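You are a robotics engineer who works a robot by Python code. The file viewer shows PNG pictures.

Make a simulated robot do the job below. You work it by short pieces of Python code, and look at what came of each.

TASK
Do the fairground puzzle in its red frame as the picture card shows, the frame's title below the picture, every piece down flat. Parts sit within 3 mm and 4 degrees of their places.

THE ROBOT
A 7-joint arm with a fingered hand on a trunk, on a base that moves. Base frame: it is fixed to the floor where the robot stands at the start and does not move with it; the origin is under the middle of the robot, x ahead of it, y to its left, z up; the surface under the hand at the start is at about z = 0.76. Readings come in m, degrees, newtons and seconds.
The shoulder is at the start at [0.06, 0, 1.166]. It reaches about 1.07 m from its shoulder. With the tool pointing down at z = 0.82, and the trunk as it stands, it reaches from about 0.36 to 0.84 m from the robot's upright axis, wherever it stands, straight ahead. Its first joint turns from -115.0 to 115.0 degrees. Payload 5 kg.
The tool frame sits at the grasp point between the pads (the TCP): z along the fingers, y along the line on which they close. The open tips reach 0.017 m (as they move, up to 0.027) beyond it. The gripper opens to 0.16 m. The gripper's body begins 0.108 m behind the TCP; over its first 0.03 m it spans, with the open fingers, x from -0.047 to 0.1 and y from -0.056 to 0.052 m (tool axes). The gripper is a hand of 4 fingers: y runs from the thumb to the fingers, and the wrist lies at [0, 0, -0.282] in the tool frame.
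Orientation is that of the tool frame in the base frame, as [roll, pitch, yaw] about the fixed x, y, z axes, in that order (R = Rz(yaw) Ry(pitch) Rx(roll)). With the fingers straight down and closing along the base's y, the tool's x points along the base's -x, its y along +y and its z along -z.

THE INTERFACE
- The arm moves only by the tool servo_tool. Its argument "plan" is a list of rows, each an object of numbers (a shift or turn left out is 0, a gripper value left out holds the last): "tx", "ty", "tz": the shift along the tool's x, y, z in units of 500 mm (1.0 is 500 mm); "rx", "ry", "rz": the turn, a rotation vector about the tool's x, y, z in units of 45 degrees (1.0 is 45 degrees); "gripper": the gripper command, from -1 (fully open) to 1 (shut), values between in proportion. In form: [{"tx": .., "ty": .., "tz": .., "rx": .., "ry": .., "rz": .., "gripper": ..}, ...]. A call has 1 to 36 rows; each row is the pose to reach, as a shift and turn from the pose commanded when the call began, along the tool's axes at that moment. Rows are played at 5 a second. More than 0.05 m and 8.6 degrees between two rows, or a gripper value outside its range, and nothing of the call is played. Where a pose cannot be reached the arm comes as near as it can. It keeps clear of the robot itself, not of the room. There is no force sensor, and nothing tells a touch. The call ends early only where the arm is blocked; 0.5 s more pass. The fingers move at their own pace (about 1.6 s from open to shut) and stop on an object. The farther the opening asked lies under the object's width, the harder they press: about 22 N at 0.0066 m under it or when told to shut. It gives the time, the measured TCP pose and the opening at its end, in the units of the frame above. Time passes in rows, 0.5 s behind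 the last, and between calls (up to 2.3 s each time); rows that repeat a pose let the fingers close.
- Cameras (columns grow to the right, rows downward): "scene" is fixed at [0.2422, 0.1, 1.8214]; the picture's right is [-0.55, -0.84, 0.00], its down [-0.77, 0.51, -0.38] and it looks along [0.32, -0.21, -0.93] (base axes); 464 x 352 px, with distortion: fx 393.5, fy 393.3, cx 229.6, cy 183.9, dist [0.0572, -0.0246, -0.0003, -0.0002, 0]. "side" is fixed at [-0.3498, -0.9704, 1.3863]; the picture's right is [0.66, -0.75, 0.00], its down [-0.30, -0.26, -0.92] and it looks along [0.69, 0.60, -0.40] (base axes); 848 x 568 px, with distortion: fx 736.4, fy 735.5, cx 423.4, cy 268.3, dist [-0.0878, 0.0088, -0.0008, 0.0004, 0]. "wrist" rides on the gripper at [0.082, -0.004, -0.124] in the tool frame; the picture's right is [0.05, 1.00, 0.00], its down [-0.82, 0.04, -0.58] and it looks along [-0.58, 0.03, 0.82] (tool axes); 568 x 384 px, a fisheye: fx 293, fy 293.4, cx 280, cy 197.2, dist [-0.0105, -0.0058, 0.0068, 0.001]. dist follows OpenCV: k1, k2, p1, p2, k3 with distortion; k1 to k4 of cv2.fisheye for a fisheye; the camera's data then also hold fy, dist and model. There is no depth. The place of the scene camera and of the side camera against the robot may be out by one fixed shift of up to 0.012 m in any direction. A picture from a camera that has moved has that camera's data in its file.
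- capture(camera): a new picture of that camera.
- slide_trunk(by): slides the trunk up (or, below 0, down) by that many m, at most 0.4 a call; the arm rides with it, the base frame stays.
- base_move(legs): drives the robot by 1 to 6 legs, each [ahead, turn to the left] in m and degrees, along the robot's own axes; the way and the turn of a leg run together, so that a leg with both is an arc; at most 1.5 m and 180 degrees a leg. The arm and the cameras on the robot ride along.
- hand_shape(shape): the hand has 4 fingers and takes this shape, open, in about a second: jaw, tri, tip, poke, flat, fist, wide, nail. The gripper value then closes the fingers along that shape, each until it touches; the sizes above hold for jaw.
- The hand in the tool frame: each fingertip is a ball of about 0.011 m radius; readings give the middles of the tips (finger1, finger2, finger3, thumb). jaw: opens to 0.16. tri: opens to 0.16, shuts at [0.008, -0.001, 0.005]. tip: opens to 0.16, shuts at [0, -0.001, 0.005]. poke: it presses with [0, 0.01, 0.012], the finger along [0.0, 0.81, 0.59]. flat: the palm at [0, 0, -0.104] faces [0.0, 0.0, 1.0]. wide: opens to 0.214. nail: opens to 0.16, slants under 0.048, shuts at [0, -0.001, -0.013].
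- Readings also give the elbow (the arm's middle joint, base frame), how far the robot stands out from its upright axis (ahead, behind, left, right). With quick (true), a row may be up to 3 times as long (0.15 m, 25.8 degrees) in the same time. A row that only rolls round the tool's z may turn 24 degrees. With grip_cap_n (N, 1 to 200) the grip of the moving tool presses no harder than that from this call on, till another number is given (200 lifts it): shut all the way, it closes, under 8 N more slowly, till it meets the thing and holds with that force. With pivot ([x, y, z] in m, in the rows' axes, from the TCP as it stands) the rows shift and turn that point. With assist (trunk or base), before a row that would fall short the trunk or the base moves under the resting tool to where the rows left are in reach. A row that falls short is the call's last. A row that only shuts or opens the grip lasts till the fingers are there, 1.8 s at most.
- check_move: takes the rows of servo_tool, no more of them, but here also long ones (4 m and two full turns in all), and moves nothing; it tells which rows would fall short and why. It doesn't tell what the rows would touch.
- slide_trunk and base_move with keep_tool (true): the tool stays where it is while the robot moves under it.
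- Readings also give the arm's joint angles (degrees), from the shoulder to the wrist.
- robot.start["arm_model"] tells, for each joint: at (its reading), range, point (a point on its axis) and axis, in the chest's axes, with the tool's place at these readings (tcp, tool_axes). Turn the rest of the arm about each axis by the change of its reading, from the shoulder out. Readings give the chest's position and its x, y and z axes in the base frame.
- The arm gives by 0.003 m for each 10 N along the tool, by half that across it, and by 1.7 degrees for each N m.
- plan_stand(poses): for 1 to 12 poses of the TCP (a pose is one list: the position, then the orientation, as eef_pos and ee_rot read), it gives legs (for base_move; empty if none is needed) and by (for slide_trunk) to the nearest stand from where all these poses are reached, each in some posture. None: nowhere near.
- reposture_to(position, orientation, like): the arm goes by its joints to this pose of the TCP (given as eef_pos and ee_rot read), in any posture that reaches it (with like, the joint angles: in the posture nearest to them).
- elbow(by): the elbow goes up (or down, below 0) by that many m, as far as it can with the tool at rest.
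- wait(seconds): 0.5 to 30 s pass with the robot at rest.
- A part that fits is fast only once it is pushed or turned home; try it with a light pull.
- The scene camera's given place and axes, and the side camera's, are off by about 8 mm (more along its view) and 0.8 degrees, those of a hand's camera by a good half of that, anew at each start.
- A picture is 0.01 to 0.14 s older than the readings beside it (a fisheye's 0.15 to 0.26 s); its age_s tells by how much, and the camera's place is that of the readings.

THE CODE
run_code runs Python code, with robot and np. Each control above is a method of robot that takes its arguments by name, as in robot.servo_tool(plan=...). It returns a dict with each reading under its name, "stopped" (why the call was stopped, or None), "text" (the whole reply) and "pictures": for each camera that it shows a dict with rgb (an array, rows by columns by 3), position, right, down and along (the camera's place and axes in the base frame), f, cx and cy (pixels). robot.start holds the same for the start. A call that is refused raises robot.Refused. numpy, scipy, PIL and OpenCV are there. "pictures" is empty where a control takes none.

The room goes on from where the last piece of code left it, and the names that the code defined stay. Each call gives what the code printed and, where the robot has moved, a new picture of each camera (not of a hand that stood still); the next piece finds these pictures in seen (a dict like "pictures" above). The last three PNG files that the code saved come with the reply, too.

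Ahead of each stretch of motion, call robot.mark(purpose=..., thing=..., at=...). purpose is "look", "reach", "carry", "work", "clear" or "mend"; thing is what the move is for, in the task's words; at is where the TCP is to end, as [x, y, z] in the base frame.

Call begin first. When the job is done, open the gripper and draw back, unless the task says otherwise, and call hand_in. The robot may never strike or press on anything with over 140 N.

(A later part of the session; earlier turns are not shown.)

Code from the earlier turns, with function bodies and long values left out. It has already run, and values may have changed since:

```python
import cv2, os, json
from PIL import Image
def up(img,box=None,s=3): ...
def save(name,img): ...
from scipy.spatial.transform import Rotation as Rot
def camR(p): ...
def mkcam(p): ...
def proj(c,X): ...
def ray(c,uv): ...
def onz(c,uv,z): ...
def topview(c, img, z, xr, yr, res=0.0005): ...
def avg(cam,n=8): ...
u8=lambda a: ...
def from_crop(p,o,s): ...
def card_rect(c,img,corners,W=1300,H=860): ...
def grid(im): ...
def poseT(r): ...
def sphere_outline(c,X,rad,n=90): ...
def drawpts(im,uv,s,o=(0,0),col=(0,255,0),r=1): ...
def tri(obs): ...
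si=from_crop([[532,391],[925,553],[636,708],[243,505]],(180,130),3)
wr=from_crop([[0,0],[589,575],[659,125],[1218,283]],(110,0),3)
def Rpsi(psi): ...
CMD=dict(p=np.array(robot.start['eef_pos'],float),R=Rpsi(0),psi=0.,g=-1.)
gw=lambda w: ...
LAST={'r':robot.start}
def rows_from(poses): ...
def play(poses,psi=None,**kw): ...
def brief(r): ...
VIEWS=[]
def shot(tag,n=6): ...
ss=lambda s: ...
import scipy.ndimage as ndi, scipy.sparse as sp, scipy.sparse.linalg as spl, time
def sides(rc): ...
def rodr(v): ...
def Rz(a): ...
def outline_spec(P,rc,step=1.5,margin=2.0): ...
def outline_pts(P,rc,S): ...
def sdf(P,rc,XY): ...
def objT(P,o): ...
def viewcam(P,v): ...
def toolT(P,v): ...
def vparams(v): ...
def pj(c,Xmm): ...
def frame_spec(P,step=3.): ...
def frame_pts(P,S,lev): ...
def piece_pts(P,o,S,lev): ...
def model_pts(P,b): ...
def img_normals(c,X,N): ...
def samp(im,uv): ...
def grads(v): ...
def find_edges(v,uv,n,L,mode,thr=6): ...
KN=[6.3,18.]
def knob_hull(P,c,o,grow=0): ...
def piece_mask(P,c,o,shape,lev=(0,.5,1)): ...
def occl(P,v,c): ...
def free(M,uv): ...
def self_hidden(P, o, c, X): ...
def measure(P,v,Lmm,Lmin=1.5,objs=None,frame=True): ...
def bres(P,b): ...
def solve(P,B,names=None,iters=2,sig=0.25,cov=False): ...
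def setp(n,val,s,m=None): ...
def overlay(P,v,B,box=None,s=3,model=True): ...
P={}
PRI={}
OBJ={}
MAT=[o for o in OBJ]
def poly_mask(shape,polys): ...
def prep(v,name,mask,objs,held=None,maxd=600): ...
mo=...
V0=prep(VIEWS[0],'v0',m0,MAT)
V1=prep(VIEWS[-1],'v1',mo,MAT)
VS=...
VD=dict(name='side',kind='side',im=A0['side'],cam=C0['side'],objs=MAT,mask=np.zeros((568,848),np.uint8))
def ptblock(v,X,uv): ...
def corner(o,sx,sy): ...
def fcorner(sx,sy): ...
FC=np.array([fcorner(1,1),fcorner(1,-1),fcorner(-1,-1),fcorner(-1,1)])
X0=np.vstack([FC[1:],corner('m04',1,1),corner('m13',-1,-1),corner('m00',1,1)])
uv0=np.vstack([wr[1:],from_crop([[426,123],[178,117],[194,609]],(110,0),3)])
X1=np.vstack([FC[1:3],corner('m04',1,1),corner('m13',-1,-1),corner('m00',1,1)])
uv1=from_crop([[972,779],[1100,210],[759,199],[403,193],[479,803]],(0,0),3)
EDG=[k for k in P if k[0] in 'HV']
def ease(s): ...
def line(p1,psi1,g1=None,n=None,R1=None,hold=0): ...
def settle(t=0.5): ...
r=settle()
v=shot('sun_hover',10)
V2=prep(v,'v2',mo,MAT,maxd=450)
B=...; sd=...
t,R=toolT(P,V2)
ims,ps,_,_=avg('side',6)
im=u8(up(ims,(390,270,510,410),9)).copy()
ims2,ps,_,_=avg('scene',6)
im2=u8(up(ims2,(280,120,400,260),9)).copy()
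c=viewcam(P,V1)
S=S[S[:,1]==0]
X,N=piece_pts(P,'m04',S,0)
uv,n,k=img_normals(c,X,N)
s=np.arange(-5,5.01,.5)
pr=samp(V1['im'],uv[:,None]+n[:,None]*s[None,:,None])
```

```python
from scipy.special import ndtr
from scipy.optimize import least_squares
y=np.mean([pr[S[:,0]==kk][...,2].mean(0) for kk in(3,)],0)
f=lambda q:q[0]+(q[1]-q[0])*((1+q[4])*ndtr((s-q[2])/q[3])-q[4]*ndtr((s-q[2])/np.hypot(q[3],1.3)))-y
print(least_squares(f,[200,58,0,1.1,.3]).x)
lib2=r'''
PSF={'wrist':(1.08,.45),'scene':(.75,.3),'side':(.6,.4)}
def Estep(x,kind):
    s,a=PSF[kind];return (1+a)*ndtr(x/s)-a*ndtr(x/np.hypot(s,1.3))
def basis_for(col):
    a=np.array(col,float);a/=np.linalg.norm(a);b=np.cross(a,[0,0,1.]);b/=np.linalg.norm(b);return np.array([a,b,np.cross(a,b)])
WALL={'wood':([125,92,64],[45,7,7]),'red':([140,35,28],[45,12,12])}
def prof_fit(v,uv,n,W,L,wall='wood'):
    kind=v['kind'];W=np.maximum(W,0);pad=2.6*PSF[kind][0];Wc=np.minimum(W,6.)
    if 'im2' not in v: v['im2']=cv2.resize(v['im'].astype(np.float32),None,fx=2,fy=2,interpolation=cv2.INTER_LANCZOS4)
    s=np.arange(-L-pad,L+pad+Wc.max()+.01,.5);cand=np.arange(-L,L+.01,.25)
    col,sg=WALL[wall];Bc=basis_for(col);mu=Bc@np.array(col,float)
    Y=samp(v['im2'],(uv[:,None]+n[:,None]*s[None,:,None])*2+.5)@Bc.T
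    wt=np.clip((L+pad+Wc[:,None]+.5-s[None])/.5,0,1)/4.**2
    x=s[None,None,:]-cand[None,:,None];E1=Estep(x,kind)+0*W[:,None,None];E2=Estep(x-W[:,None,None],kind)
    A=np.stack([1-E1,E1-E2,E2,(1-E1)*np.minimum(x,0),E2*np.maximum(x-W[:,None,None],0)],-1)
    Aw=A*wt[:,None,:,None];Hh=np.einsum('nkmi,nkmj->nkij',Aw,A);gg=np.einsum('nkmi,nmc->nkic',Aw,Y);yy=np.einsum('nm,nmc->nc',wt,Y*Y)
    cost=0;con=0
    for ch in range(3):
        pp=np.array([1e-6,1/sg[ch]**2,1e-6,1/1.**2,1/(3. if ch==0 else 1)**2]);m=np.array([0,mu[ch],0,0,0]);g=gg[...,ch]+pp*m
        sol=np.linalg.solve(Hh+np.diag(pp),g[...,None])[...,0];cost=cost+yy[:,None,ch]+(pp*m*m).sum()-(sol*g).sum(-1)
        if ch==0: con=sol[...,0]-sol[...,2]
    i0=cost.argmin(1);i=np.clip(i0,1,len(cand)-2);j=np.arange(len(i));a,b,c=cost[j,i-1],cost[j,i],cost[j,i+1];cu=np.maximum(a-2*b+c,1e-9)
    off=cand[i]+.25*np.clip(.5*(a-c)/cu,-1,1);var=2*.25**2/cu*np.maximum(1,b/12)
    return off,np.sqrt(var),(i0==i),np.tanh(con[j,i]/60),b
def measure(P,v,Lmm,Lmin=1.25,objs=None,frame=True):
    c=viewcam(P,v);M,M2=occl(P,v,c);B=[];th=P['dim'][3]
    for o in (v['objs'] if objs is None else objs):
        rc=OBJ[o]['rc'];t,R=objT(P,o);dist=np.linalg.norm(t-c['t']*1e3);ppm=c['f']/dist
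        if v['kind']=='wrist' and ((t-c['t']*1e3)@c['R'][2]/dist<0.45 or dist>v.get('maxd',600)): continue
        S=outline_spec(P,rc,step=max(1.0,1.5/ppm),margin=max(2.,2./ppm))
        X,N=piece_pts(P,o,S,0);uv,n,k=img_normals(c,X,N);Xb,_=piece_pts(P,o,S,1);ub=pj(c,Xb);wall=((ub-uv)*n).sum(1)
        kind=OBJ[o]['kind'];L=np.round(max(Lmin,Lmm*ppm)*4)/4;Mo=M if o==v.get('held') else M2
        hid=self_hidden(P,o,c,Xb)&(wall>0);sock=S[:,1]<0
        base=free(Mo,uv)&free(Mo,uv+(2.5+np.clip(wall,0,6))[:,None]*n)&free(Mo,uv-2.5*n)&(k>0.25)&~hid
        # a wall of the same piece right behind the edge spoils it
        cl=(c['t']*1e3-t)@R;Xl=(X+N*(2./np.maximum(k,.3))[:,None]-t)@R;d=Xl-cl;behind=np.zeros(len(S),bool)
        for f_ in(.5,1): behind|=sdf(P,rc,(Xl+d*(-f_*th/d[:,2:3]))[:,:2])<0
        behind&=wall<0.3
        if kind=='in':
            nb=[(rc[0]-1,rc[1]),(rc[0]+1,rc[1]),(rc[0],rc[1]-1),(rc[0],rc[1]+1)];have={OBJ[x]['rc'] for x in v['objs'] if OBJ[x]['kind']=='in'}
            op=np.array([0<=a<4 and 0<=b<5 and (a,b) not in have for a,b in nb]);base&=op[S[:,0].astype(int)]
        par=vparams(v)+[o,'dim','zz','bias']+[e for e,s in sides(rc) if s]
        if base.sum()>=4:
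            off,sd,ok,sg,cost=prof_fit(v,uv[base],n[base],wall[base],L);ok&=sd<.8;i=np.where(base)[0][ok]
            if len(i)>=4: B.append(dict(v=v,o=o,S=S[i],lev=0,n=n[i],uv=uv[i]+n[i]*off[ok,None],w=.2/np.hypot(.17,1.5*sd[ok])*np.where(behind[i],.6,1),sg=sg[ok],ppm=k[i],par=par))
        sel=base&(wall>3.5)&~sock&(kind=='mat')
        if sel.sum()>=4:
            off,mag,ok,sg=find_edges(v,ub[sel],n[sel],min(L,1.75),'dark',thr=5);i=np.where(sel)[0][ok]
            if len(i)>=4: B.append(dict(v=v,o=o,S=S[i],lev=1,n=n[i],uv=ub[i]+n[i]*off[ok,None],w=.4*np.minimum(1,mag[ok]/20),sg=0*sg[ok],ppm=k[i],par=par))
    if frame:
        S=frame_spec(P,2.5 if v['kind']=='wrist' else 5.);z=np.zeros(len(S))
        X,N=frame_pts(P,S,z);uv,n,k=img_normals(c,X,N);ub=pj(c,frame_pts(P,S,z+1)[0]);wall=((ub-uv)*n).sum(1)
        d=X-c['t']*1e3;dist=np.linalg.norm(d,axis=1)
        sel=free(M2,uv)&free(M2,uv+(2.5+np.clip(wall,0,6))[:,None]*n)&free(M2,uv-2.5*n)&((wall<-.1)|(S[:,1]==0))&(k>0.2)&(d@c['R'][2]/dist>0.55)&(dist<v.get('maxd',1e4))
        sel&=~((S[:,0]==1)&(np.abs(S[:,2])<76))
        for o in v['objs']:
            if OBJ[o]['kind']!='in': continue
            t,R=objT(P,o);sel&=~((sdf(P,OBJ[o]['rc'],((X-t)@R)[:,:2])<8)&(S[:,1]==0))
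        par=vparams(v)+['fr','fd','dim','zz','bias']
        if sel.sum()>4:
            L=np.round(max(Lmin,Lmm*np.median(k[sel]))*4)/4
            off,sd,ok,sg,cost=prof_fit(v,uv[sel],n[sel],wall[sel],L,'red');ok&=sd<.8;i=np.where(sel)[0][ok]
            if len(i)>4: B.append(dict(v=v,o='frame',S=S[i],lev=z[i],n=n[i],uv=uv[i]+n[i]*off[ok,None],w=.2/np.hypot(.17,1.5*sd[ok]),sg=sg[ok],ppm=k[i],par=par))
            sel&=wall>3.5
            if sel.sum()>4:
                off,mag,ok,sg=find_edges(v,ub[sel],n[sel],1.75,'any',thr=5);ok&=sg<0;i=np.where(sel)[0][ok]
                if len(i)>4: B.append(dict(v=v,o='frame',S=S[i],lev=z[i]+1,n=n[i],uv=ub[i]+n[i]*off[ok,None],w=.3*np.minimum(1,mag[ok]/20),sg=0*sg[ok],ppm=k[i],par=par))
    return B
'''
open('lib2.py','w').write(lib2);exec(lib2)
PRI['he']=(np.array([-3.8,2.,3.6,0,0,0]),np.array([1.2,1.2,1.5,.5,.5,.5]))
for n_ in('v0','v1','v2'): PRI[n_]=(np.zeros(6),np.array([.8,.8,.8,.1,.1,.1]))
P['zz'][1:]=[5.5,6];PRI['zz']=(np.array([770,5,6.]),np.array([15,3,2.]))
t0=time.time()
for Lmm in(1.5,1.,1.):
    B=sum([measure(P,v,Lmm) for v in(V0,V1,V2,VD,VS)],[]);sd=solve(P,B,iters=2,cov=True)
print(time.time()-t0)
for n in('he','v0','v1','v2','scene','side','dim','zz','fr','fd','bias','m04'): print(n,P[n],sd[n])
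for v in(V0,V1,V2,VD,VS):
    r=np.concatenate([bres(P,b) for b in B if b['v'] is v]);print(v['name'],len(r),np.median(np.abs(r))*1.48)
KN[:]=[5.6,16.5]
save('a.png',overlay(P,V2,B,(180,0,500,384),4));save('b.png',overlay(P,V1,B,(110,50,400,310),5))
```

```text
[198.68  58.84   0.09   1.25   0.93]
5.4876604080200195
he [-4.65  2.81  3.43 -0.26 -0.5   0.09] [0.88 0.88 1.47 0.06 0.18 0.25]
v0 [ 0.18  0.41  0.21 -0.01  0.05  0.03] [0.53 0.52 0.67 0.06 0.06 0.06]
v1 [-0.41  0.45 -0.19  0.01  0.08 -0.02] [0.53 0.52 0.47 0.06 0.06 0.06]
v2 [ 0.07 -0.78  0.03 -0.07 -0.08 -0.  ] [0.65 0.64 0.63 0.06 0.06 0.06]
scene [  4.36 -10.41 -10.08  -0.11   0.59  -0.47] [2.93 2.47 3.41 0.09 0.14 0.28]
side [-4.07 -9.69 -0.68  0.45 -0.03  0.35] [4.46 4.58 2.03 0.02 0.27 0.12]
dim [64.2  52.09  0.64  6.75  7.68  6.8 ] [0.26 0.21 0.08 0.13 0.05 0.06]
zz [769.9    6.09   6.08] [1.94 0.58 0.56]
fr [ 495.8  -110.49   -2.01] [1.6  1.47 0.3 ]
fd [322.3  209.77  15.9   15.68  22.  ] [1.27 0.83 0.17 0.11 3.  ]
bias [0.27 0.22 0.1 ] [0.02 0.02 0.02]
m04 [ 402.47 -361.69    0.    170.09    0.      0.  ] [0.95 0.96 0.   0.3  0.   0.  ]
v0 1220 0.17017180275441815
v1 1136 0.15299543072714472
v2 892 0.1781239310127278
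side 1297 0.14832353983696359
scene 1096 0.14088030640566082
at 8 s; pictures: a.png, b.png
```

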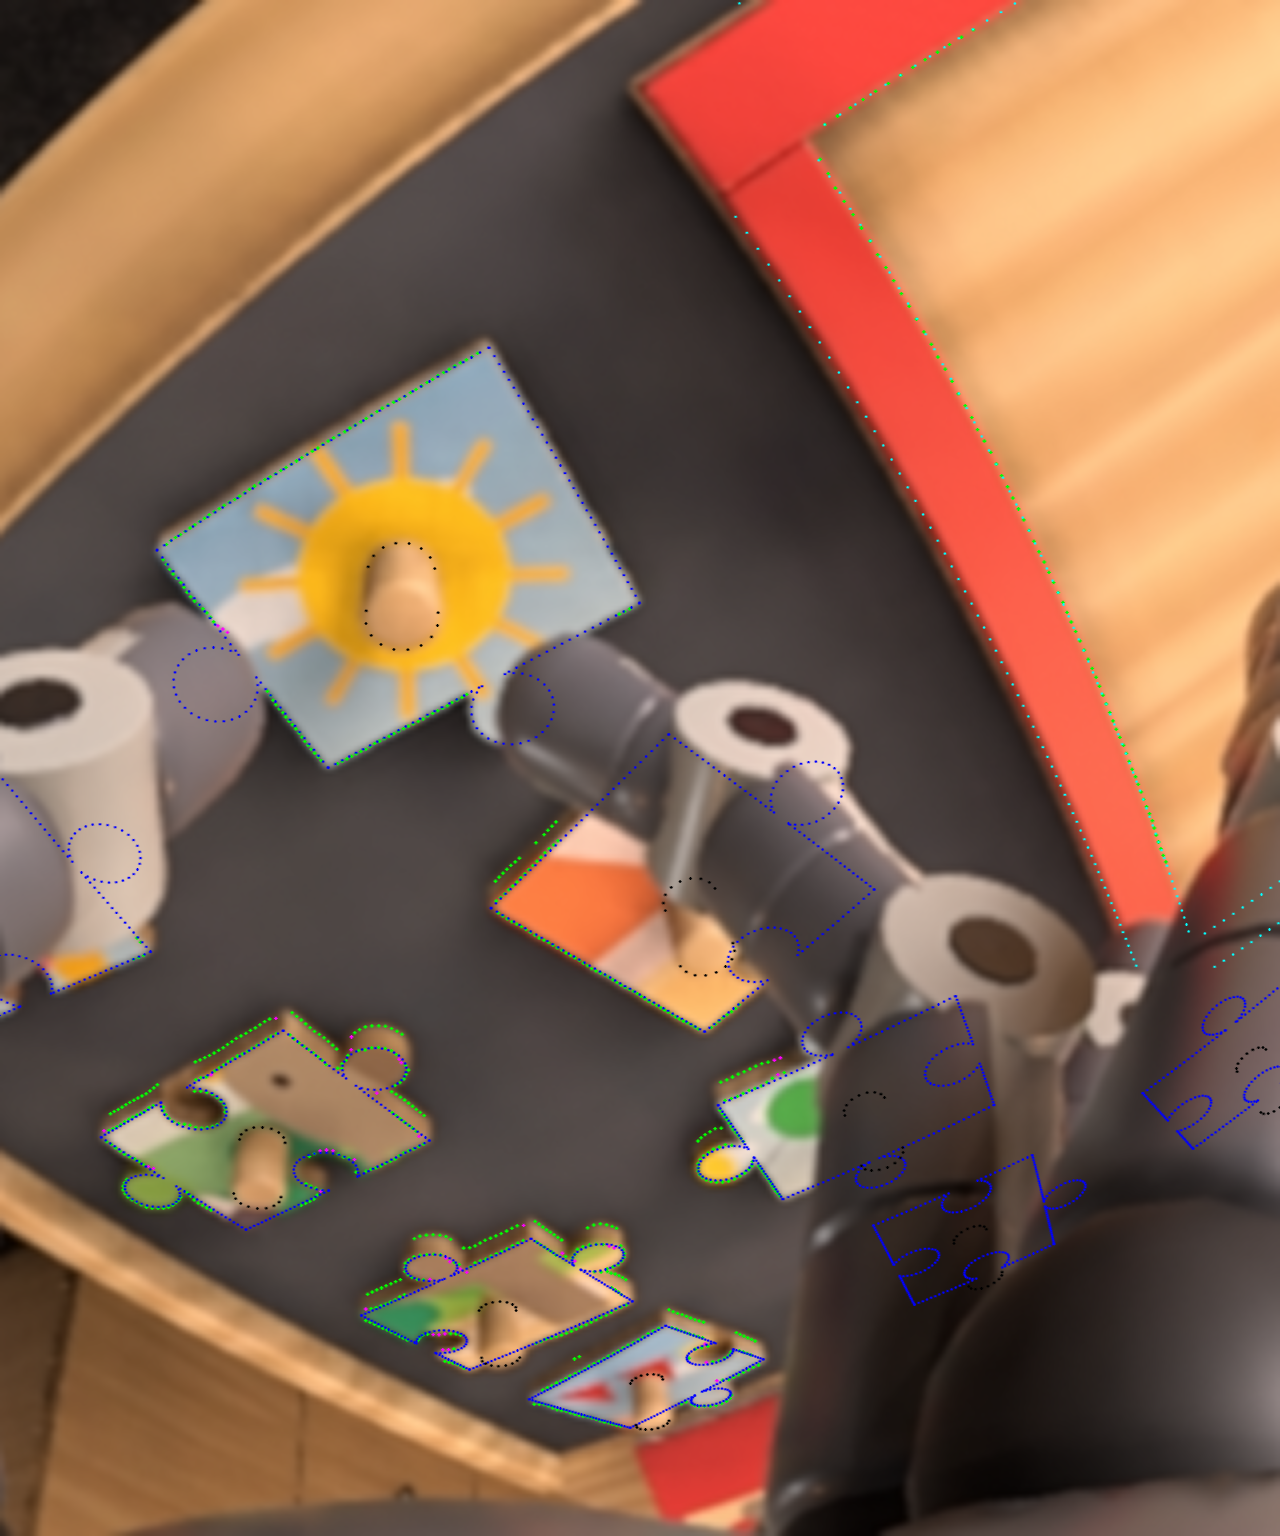

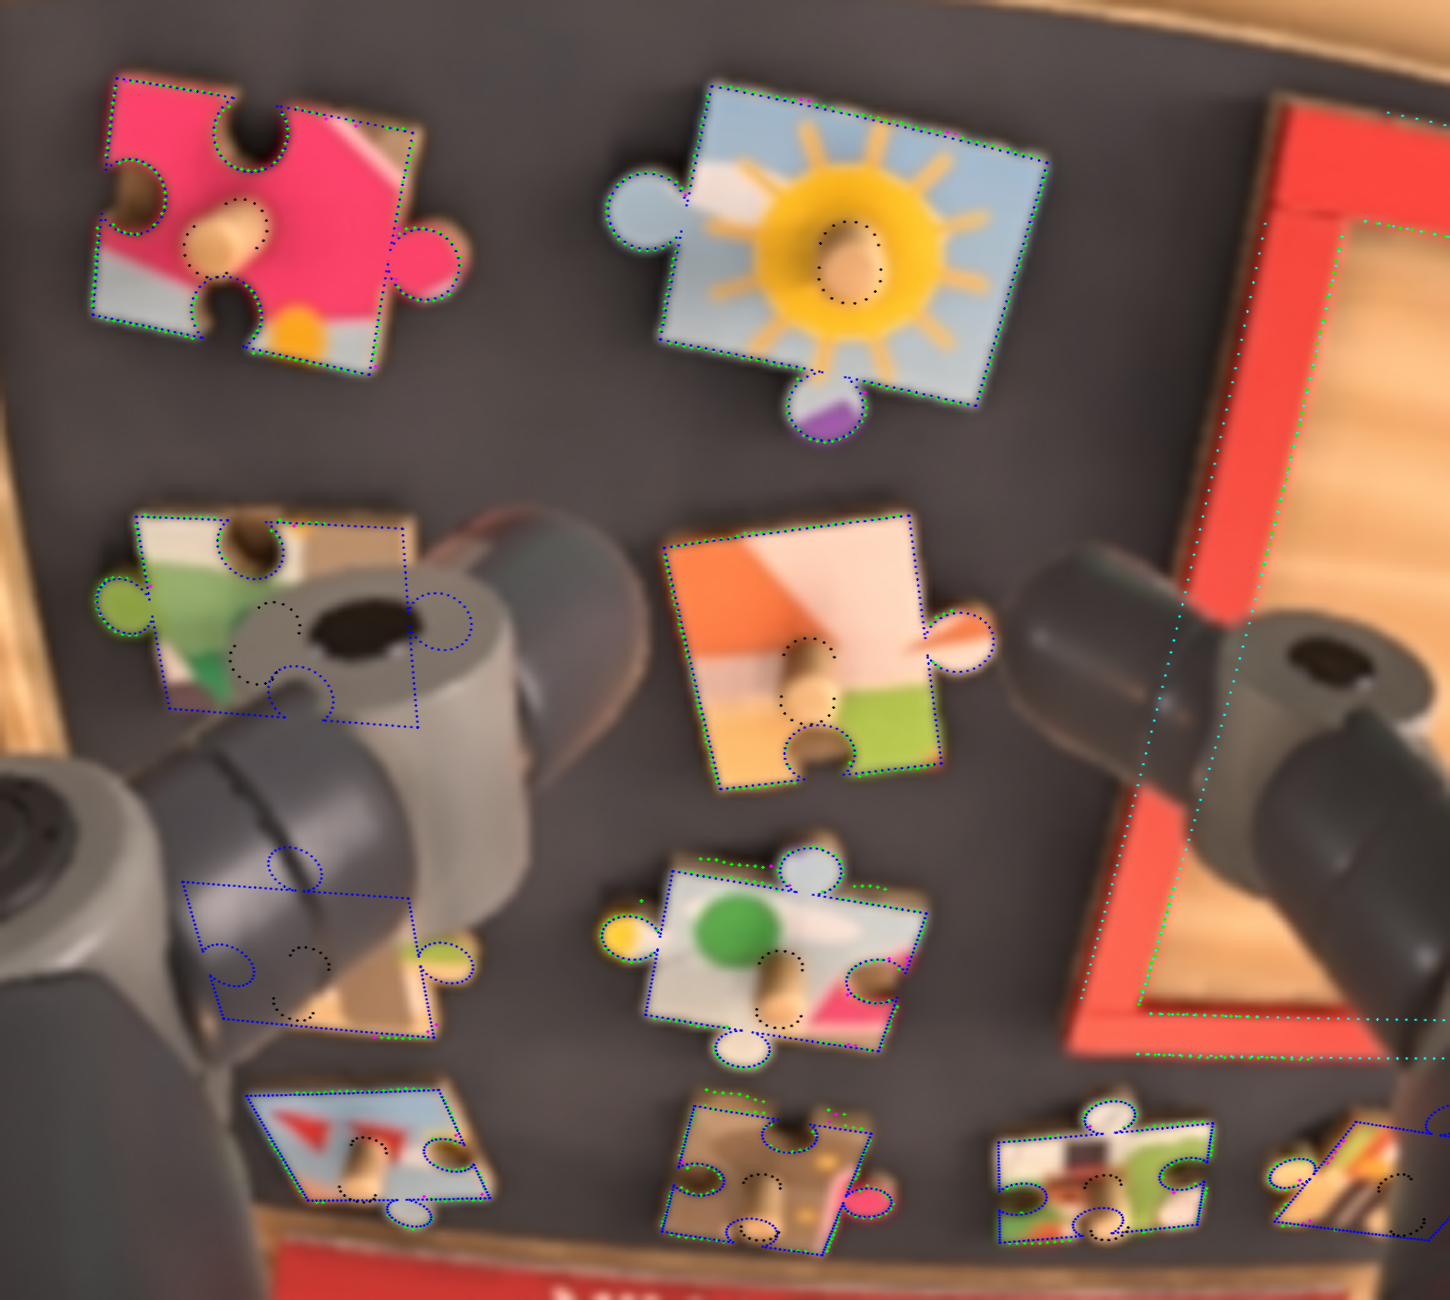

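```python
def self_hidden(P,o,c,X):
    t,R=objT(P,o);Xl=(X-t)@R;cl=(c['t']*1e3-t)@R;d=cl-Xl;hid=np.zeros(len(X),bool)
    for f in(.35,.7,1):
        Y=Xl+d*(f*P['dim'][3]/d[:,2:3]);hid|=sdf(P,OBJ[o]['rc'],Y[:,:2])<-0.02
    return hid
PINCH=np.array([0.3,-1.,5.])   # middle of the two balls, tool frame, mm
GH=12.5                        # their height over the piece's top
def grasp_target(v,o):
    t,R=toolT(P,v);k,_=objT(P,o);d=k+[0,0,GH]-(t+R@PINCH);return CMD['p']+d*1e-3,d
def descend(p1,n=5,R1=None,g=None,frac=.6):
    p0=CMD['p'].copy();R0=CMD['R'].copy();R1=R0 if R1 is None else R1;rv=Rot.from_matrix(R1@R0.T).as_rotvec();out=[]
    for i in range(n):
        s=(i+1)/n;a=ease(min(1,s/frac));b=1-(1-s)**2 if n>2 else s
        out.append((np.r_[p0[:2]+(p1[:2]-p0[:2])*a,p0[2]+(p1[2]-p0[2])*(0.5*b+0.5*ease(s))],Rot.from_rotvec(rv*a).as_matrix()@R0,g))
    return out
p1,d=grasp_target(V2,'m04');print(d,p1*1e3)
r=play(descend(p1));brief(r);print(r['fingertips'])
v=shot('sun_low',10);V3=prep(v,'v3',mo,MAT,maxd=450);PRI['v3']=PRI['v2']
for Lmm in(2,1):
    B=measure(P,V3,Lmm);solve(P,B,names=['v3'],sig=.4)
print(P['v3'],grasp_target(V3,'m04')[1])
im=overlay(P,V3,B,(150,90,400,270),6);c=viewcam(P,V3);t,R=toolT(P,V3)
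for ft in V3['ft']: drawpts(im,proj(c,sphere_outline(c,t*1e-3+R@ft,0.011,40)),6,(150,90),(255,0,0),2)
save('a.png',im)
ims,ps,_,_=avg('side',4);c=viewcam(P,VD);im=u8(up(ims,(390,290,510,410),10)).copy()
for ft in V3['ft']: drawpts(im,proj(c,sphere_outline(c,t*1e-3+R@ft,0.011,40)),10,(390,290),(255,0,0),1.5)
save('b.png',im)
```

```text
[  6.26   0.75 -38.36] [ 402.76 -362.75  789.64]
t 8.8 err mm [-0.7  1.1  1.7] rot err [ 0.    0.14 -0.2 ] w 0.0306 j [44.7, 43.4, -0.9, 112.7, -6.6, 27.2, -97.4] chest [-0.0001, -0.0138, 1.1689] base [0.0016, 0.001, -0.1]
[[0.0298, 0.1242, -0.0146], [0.0008, 0.0255, 0.006], [-0.0296, 0.1213, -0.0134], [0.0004, -0.0281, 0.004]]
[-0.13  0.94  2.33  0.18  0.07  0.06] [ 1.18 -0.76 -5.25]
at 9 s; pictures: scene, wrist, side, a.png, b.png
```

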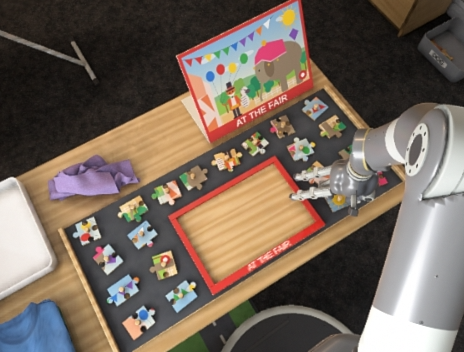

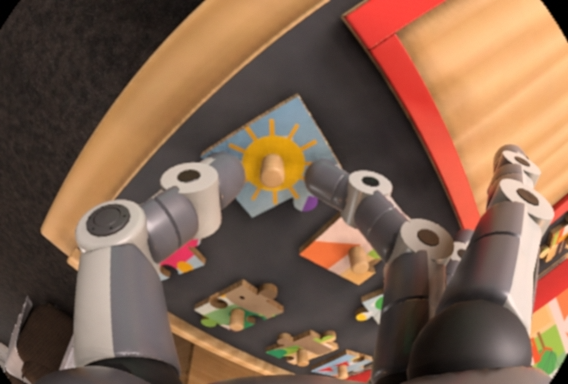

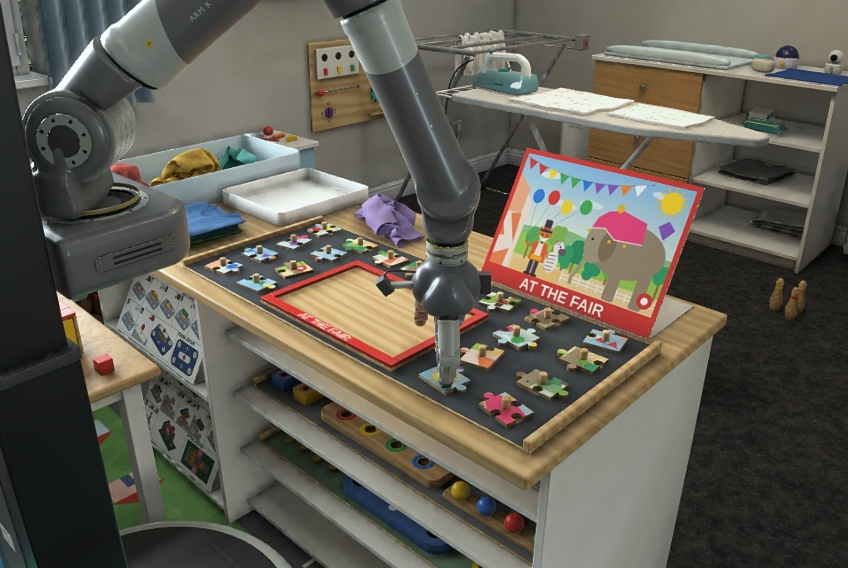

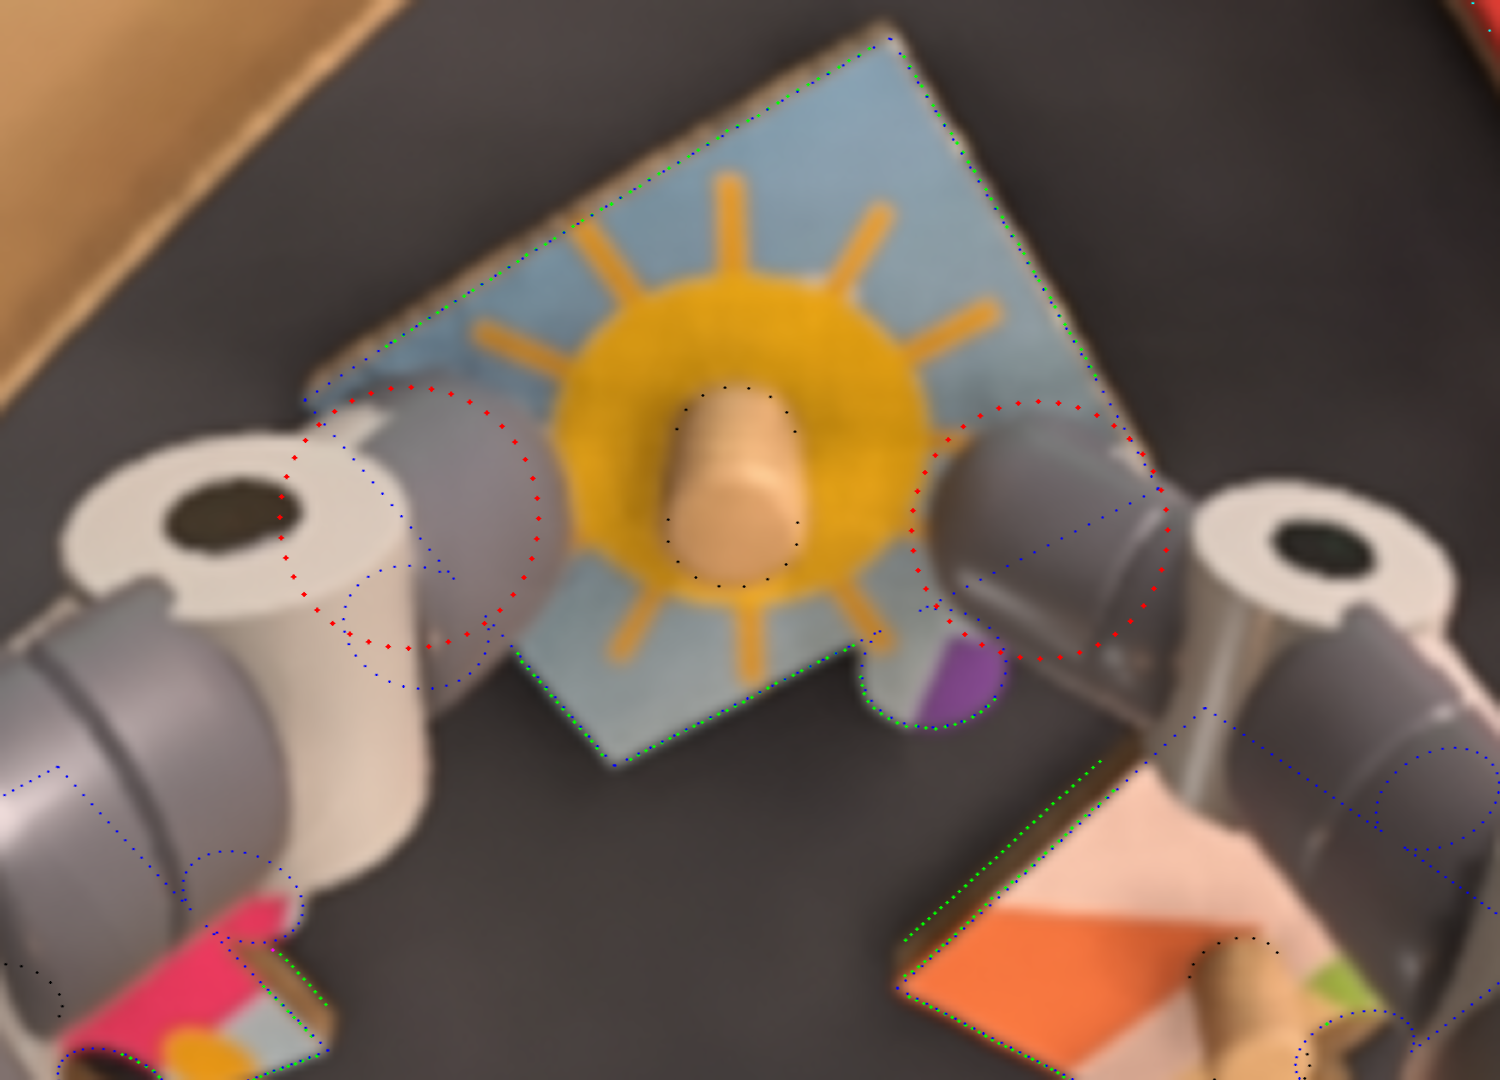

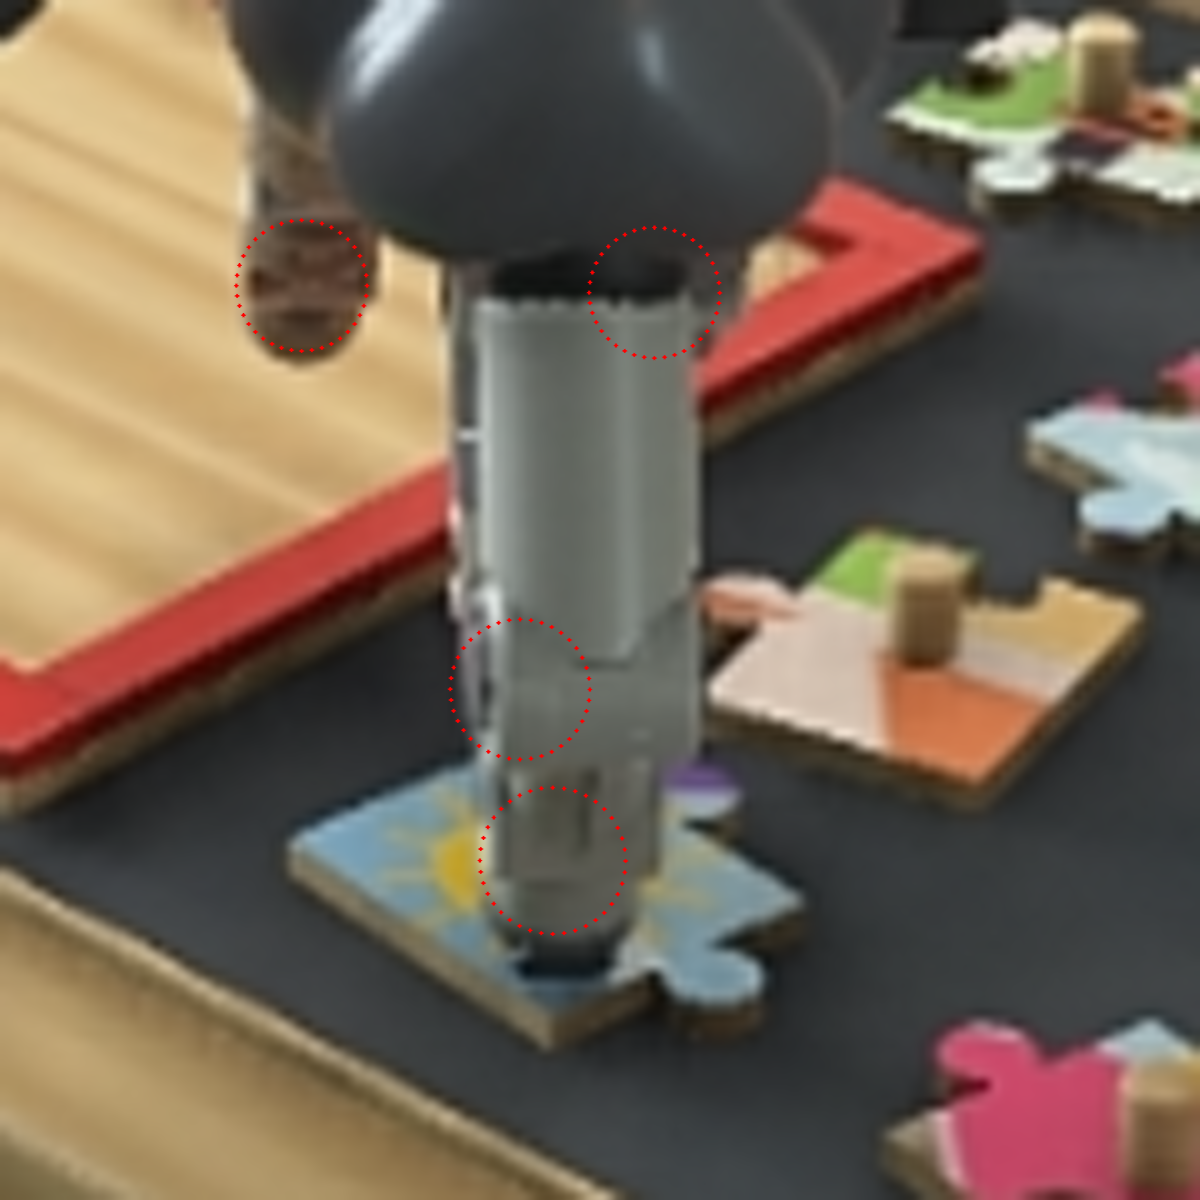

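```python
r=settle();brief(r);print(r['fingertips'])
VIEWS.pop();v=shot('sun_low',10);V3=prep(v,'v3',mo,MAT,maxd=450);PRI['v3']=PRI['v2']
for Lmm in(2,1):
    B=measure(P,V3,Lmm);solve(P,B,names=['v3'],sig=.4)
print(P['v3'],grasp_target(V3,'m04')[1])
im=overlay(P,V3,B,(150,90,400,270),6);c=viewcam(P,V3);t,R=toolT(P,V3)
for ft in V3['ft']: drawpts(im,proj(c,sphere_outline(c,t*1e-3+R@ft,0.011,40)),6,(150,90),(255,0,0),2)
save('a.png',im)
ims,ps,_,_=avg('side',4);c=viewcam(P,VD);im=u8(up(ims,(390,290,510,410),10)).copy()
for ft in V3['ft']: drawpts(im,proj(c,sphere_outline(c,t*1e-3+R@ft,0.011,40)),10,(390,290),(255,0,0),1.5)
save('b.png',im)
```

```text
t 9.3 err mm [-0.7  0.9  1.6] rot err [-0.07  0.21 -0.2 ] w 0.0318 j [44.6, 43.4, -1.0, 112.8, -6.6, 27.2, -97.2] chest [-0.0, -0.0139, 1.1687] base [0.0016, 0.001, -0.1]
[[0.0298, 0.1242, -0.0146], [0.0008, 0.0255, 0.006], [-0.0296, 0.1213, -0.0134], [0.0003, -0.0274, 0.0037]]
[ 0.08  1.43  0.46  0.07 -0.03  0.02] [ 1.09 -1.01 -3.17]
at 9 s; pictures: scene, wrist, side, a.png, b.png
```

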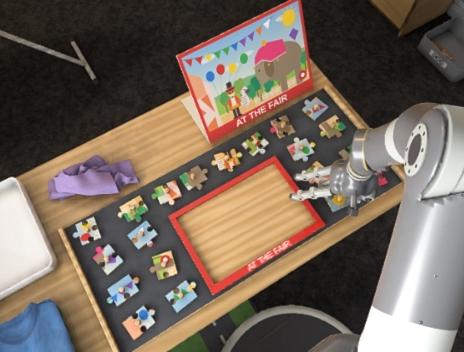

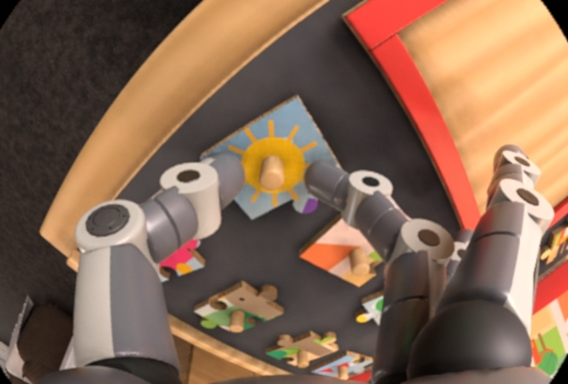

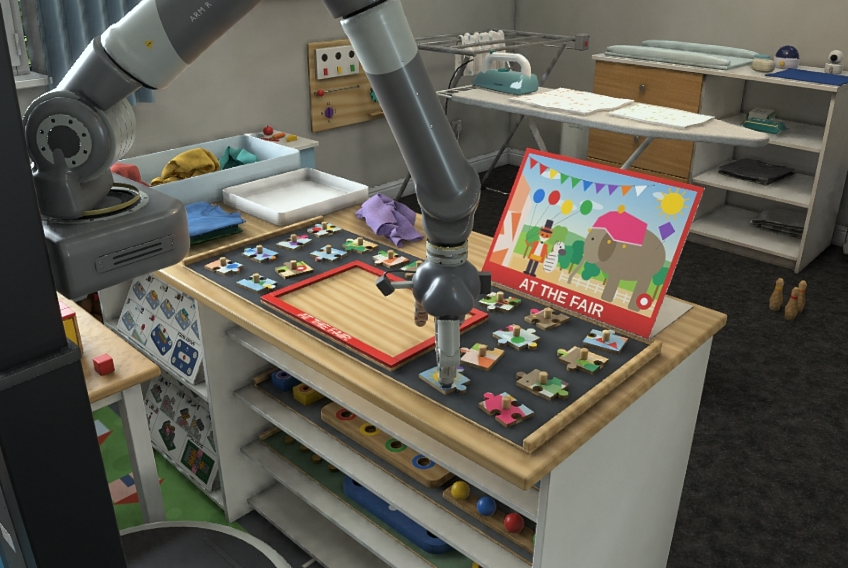

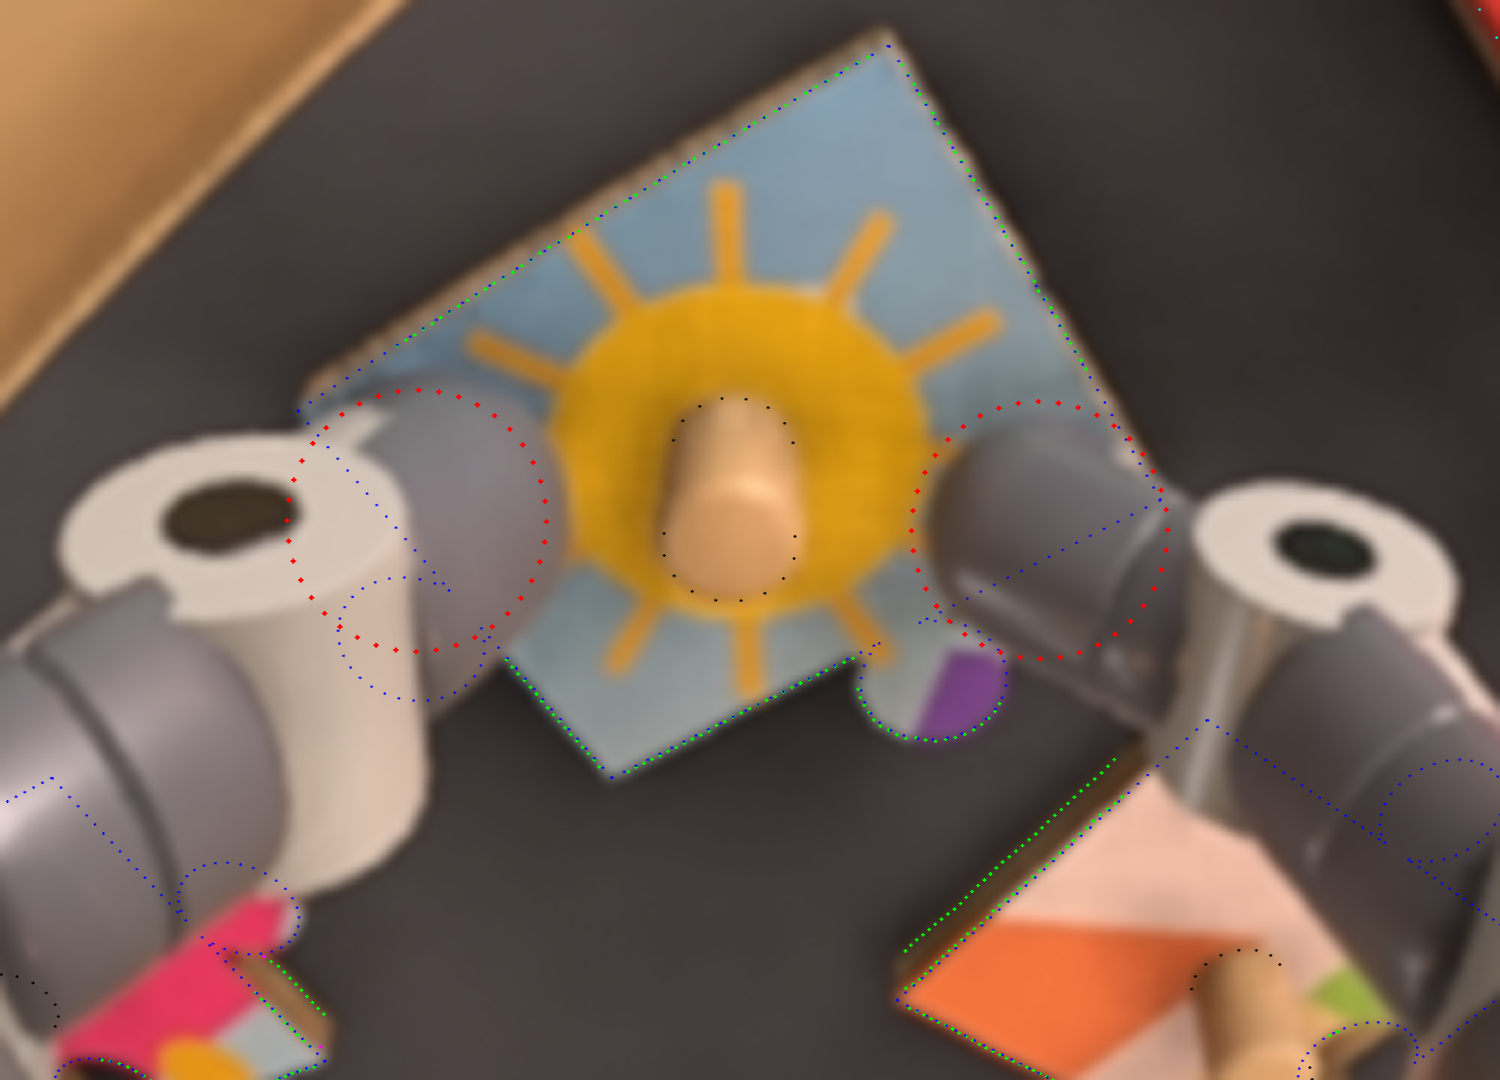

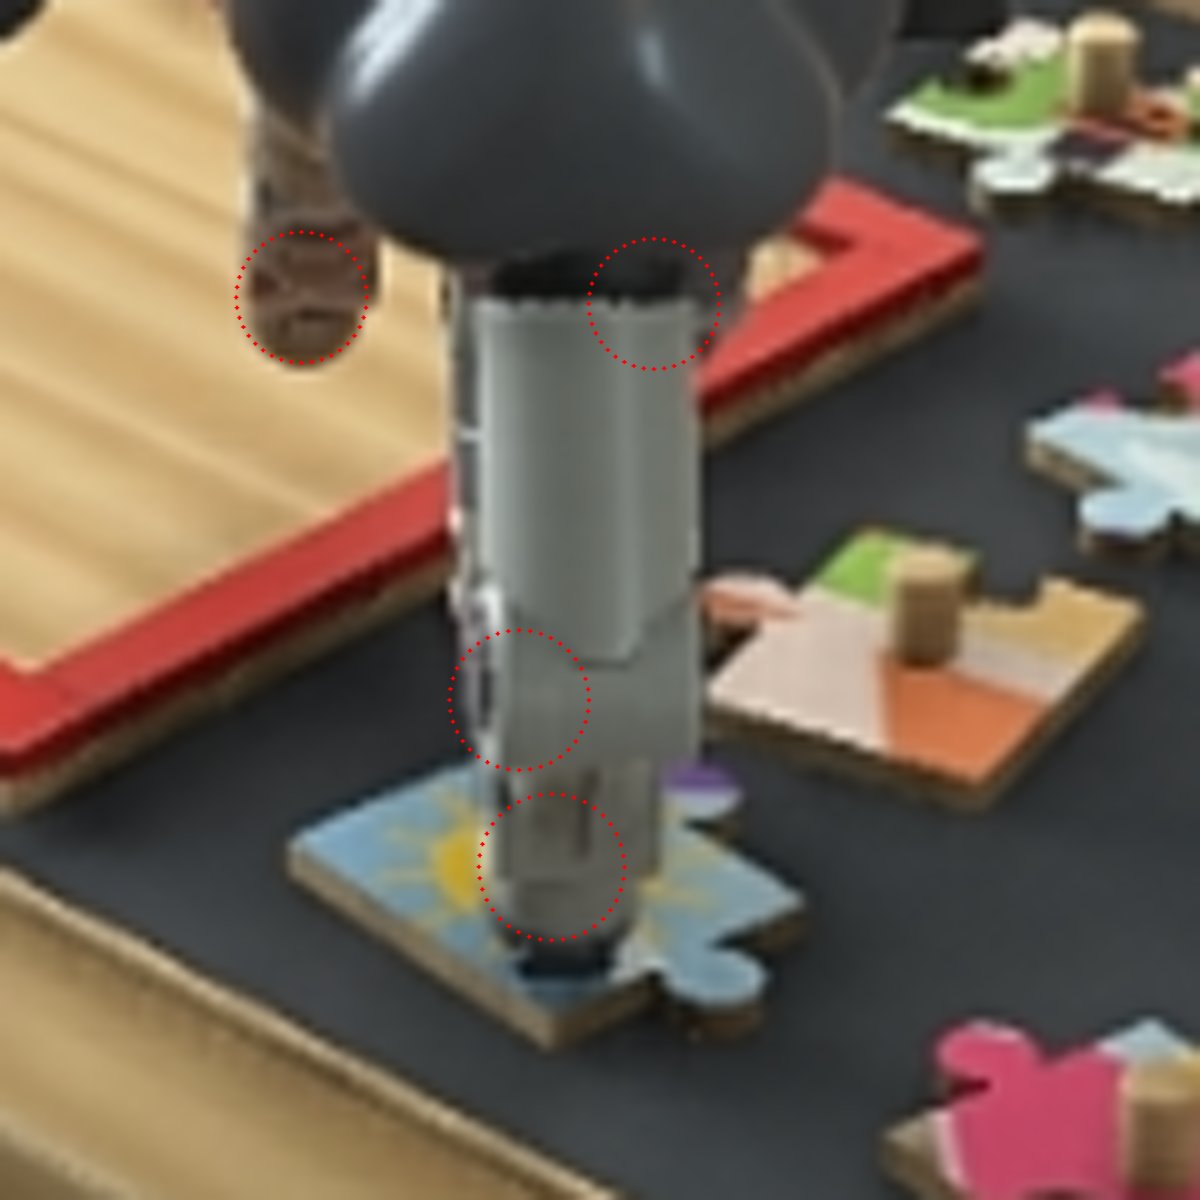

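```python
fs=sorted(f for f in os.listdir('pics') if f.endswith('side.png'));print(fs)
c=viewcam(P,VD)
cand=[f for f in fs if int(f[:3])>34][:3];print(cand)
ims=np.array(Image.open('pics/'+cand[2]).convert('RGB')).astype(np.float32)
t,R=toolT(P,V1);bx=(365,220,505,325)
im=u8(255*(np.clip(up(ims,bx,11),0,255)/255)**.75).copy();save('b.png',im)
for ft in V1['ft']: drawpts(im,proj(c,sphere_outline(c,t*1e-3+R@ft,0.011,30)),11,bx[:2],(255,0,0),1.5)
save('a.png',im)
t,R=toolT(P,V3);X=onz(c,from_crop([[565,976]],(390,290),10),P['zz'][0]*1e-3)[0]*1e3;print('nail on the top plane, tool frame',R.T@(X-t))
```

```text
['000_side.png', '001_side.png', '018_side.png', '019_side.png', '020_side.png', '021_side.png', '022_side.png', '023_side.png', '024_side.png', '025_side.png', '042_side.png', '054_side.png', '066_side.png', '079_side.png', '080_side.png', '081_side.png', '082_side.png', '083_side.png', '084_side.png', '085_side.png', '103_side.png', '104_side.png', '105_side.png', '106_side.png', '107_side.png', '119_side.png', '120_side.png', '121_side.png', '122_side.png', '123_side.png']
['042_side.png', '054_side.png', '066_side.png']
nail on the top plane, tool frame [ -1.78 -31.53  20.69]
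at 9 s; pictures: b.png, a.png
```

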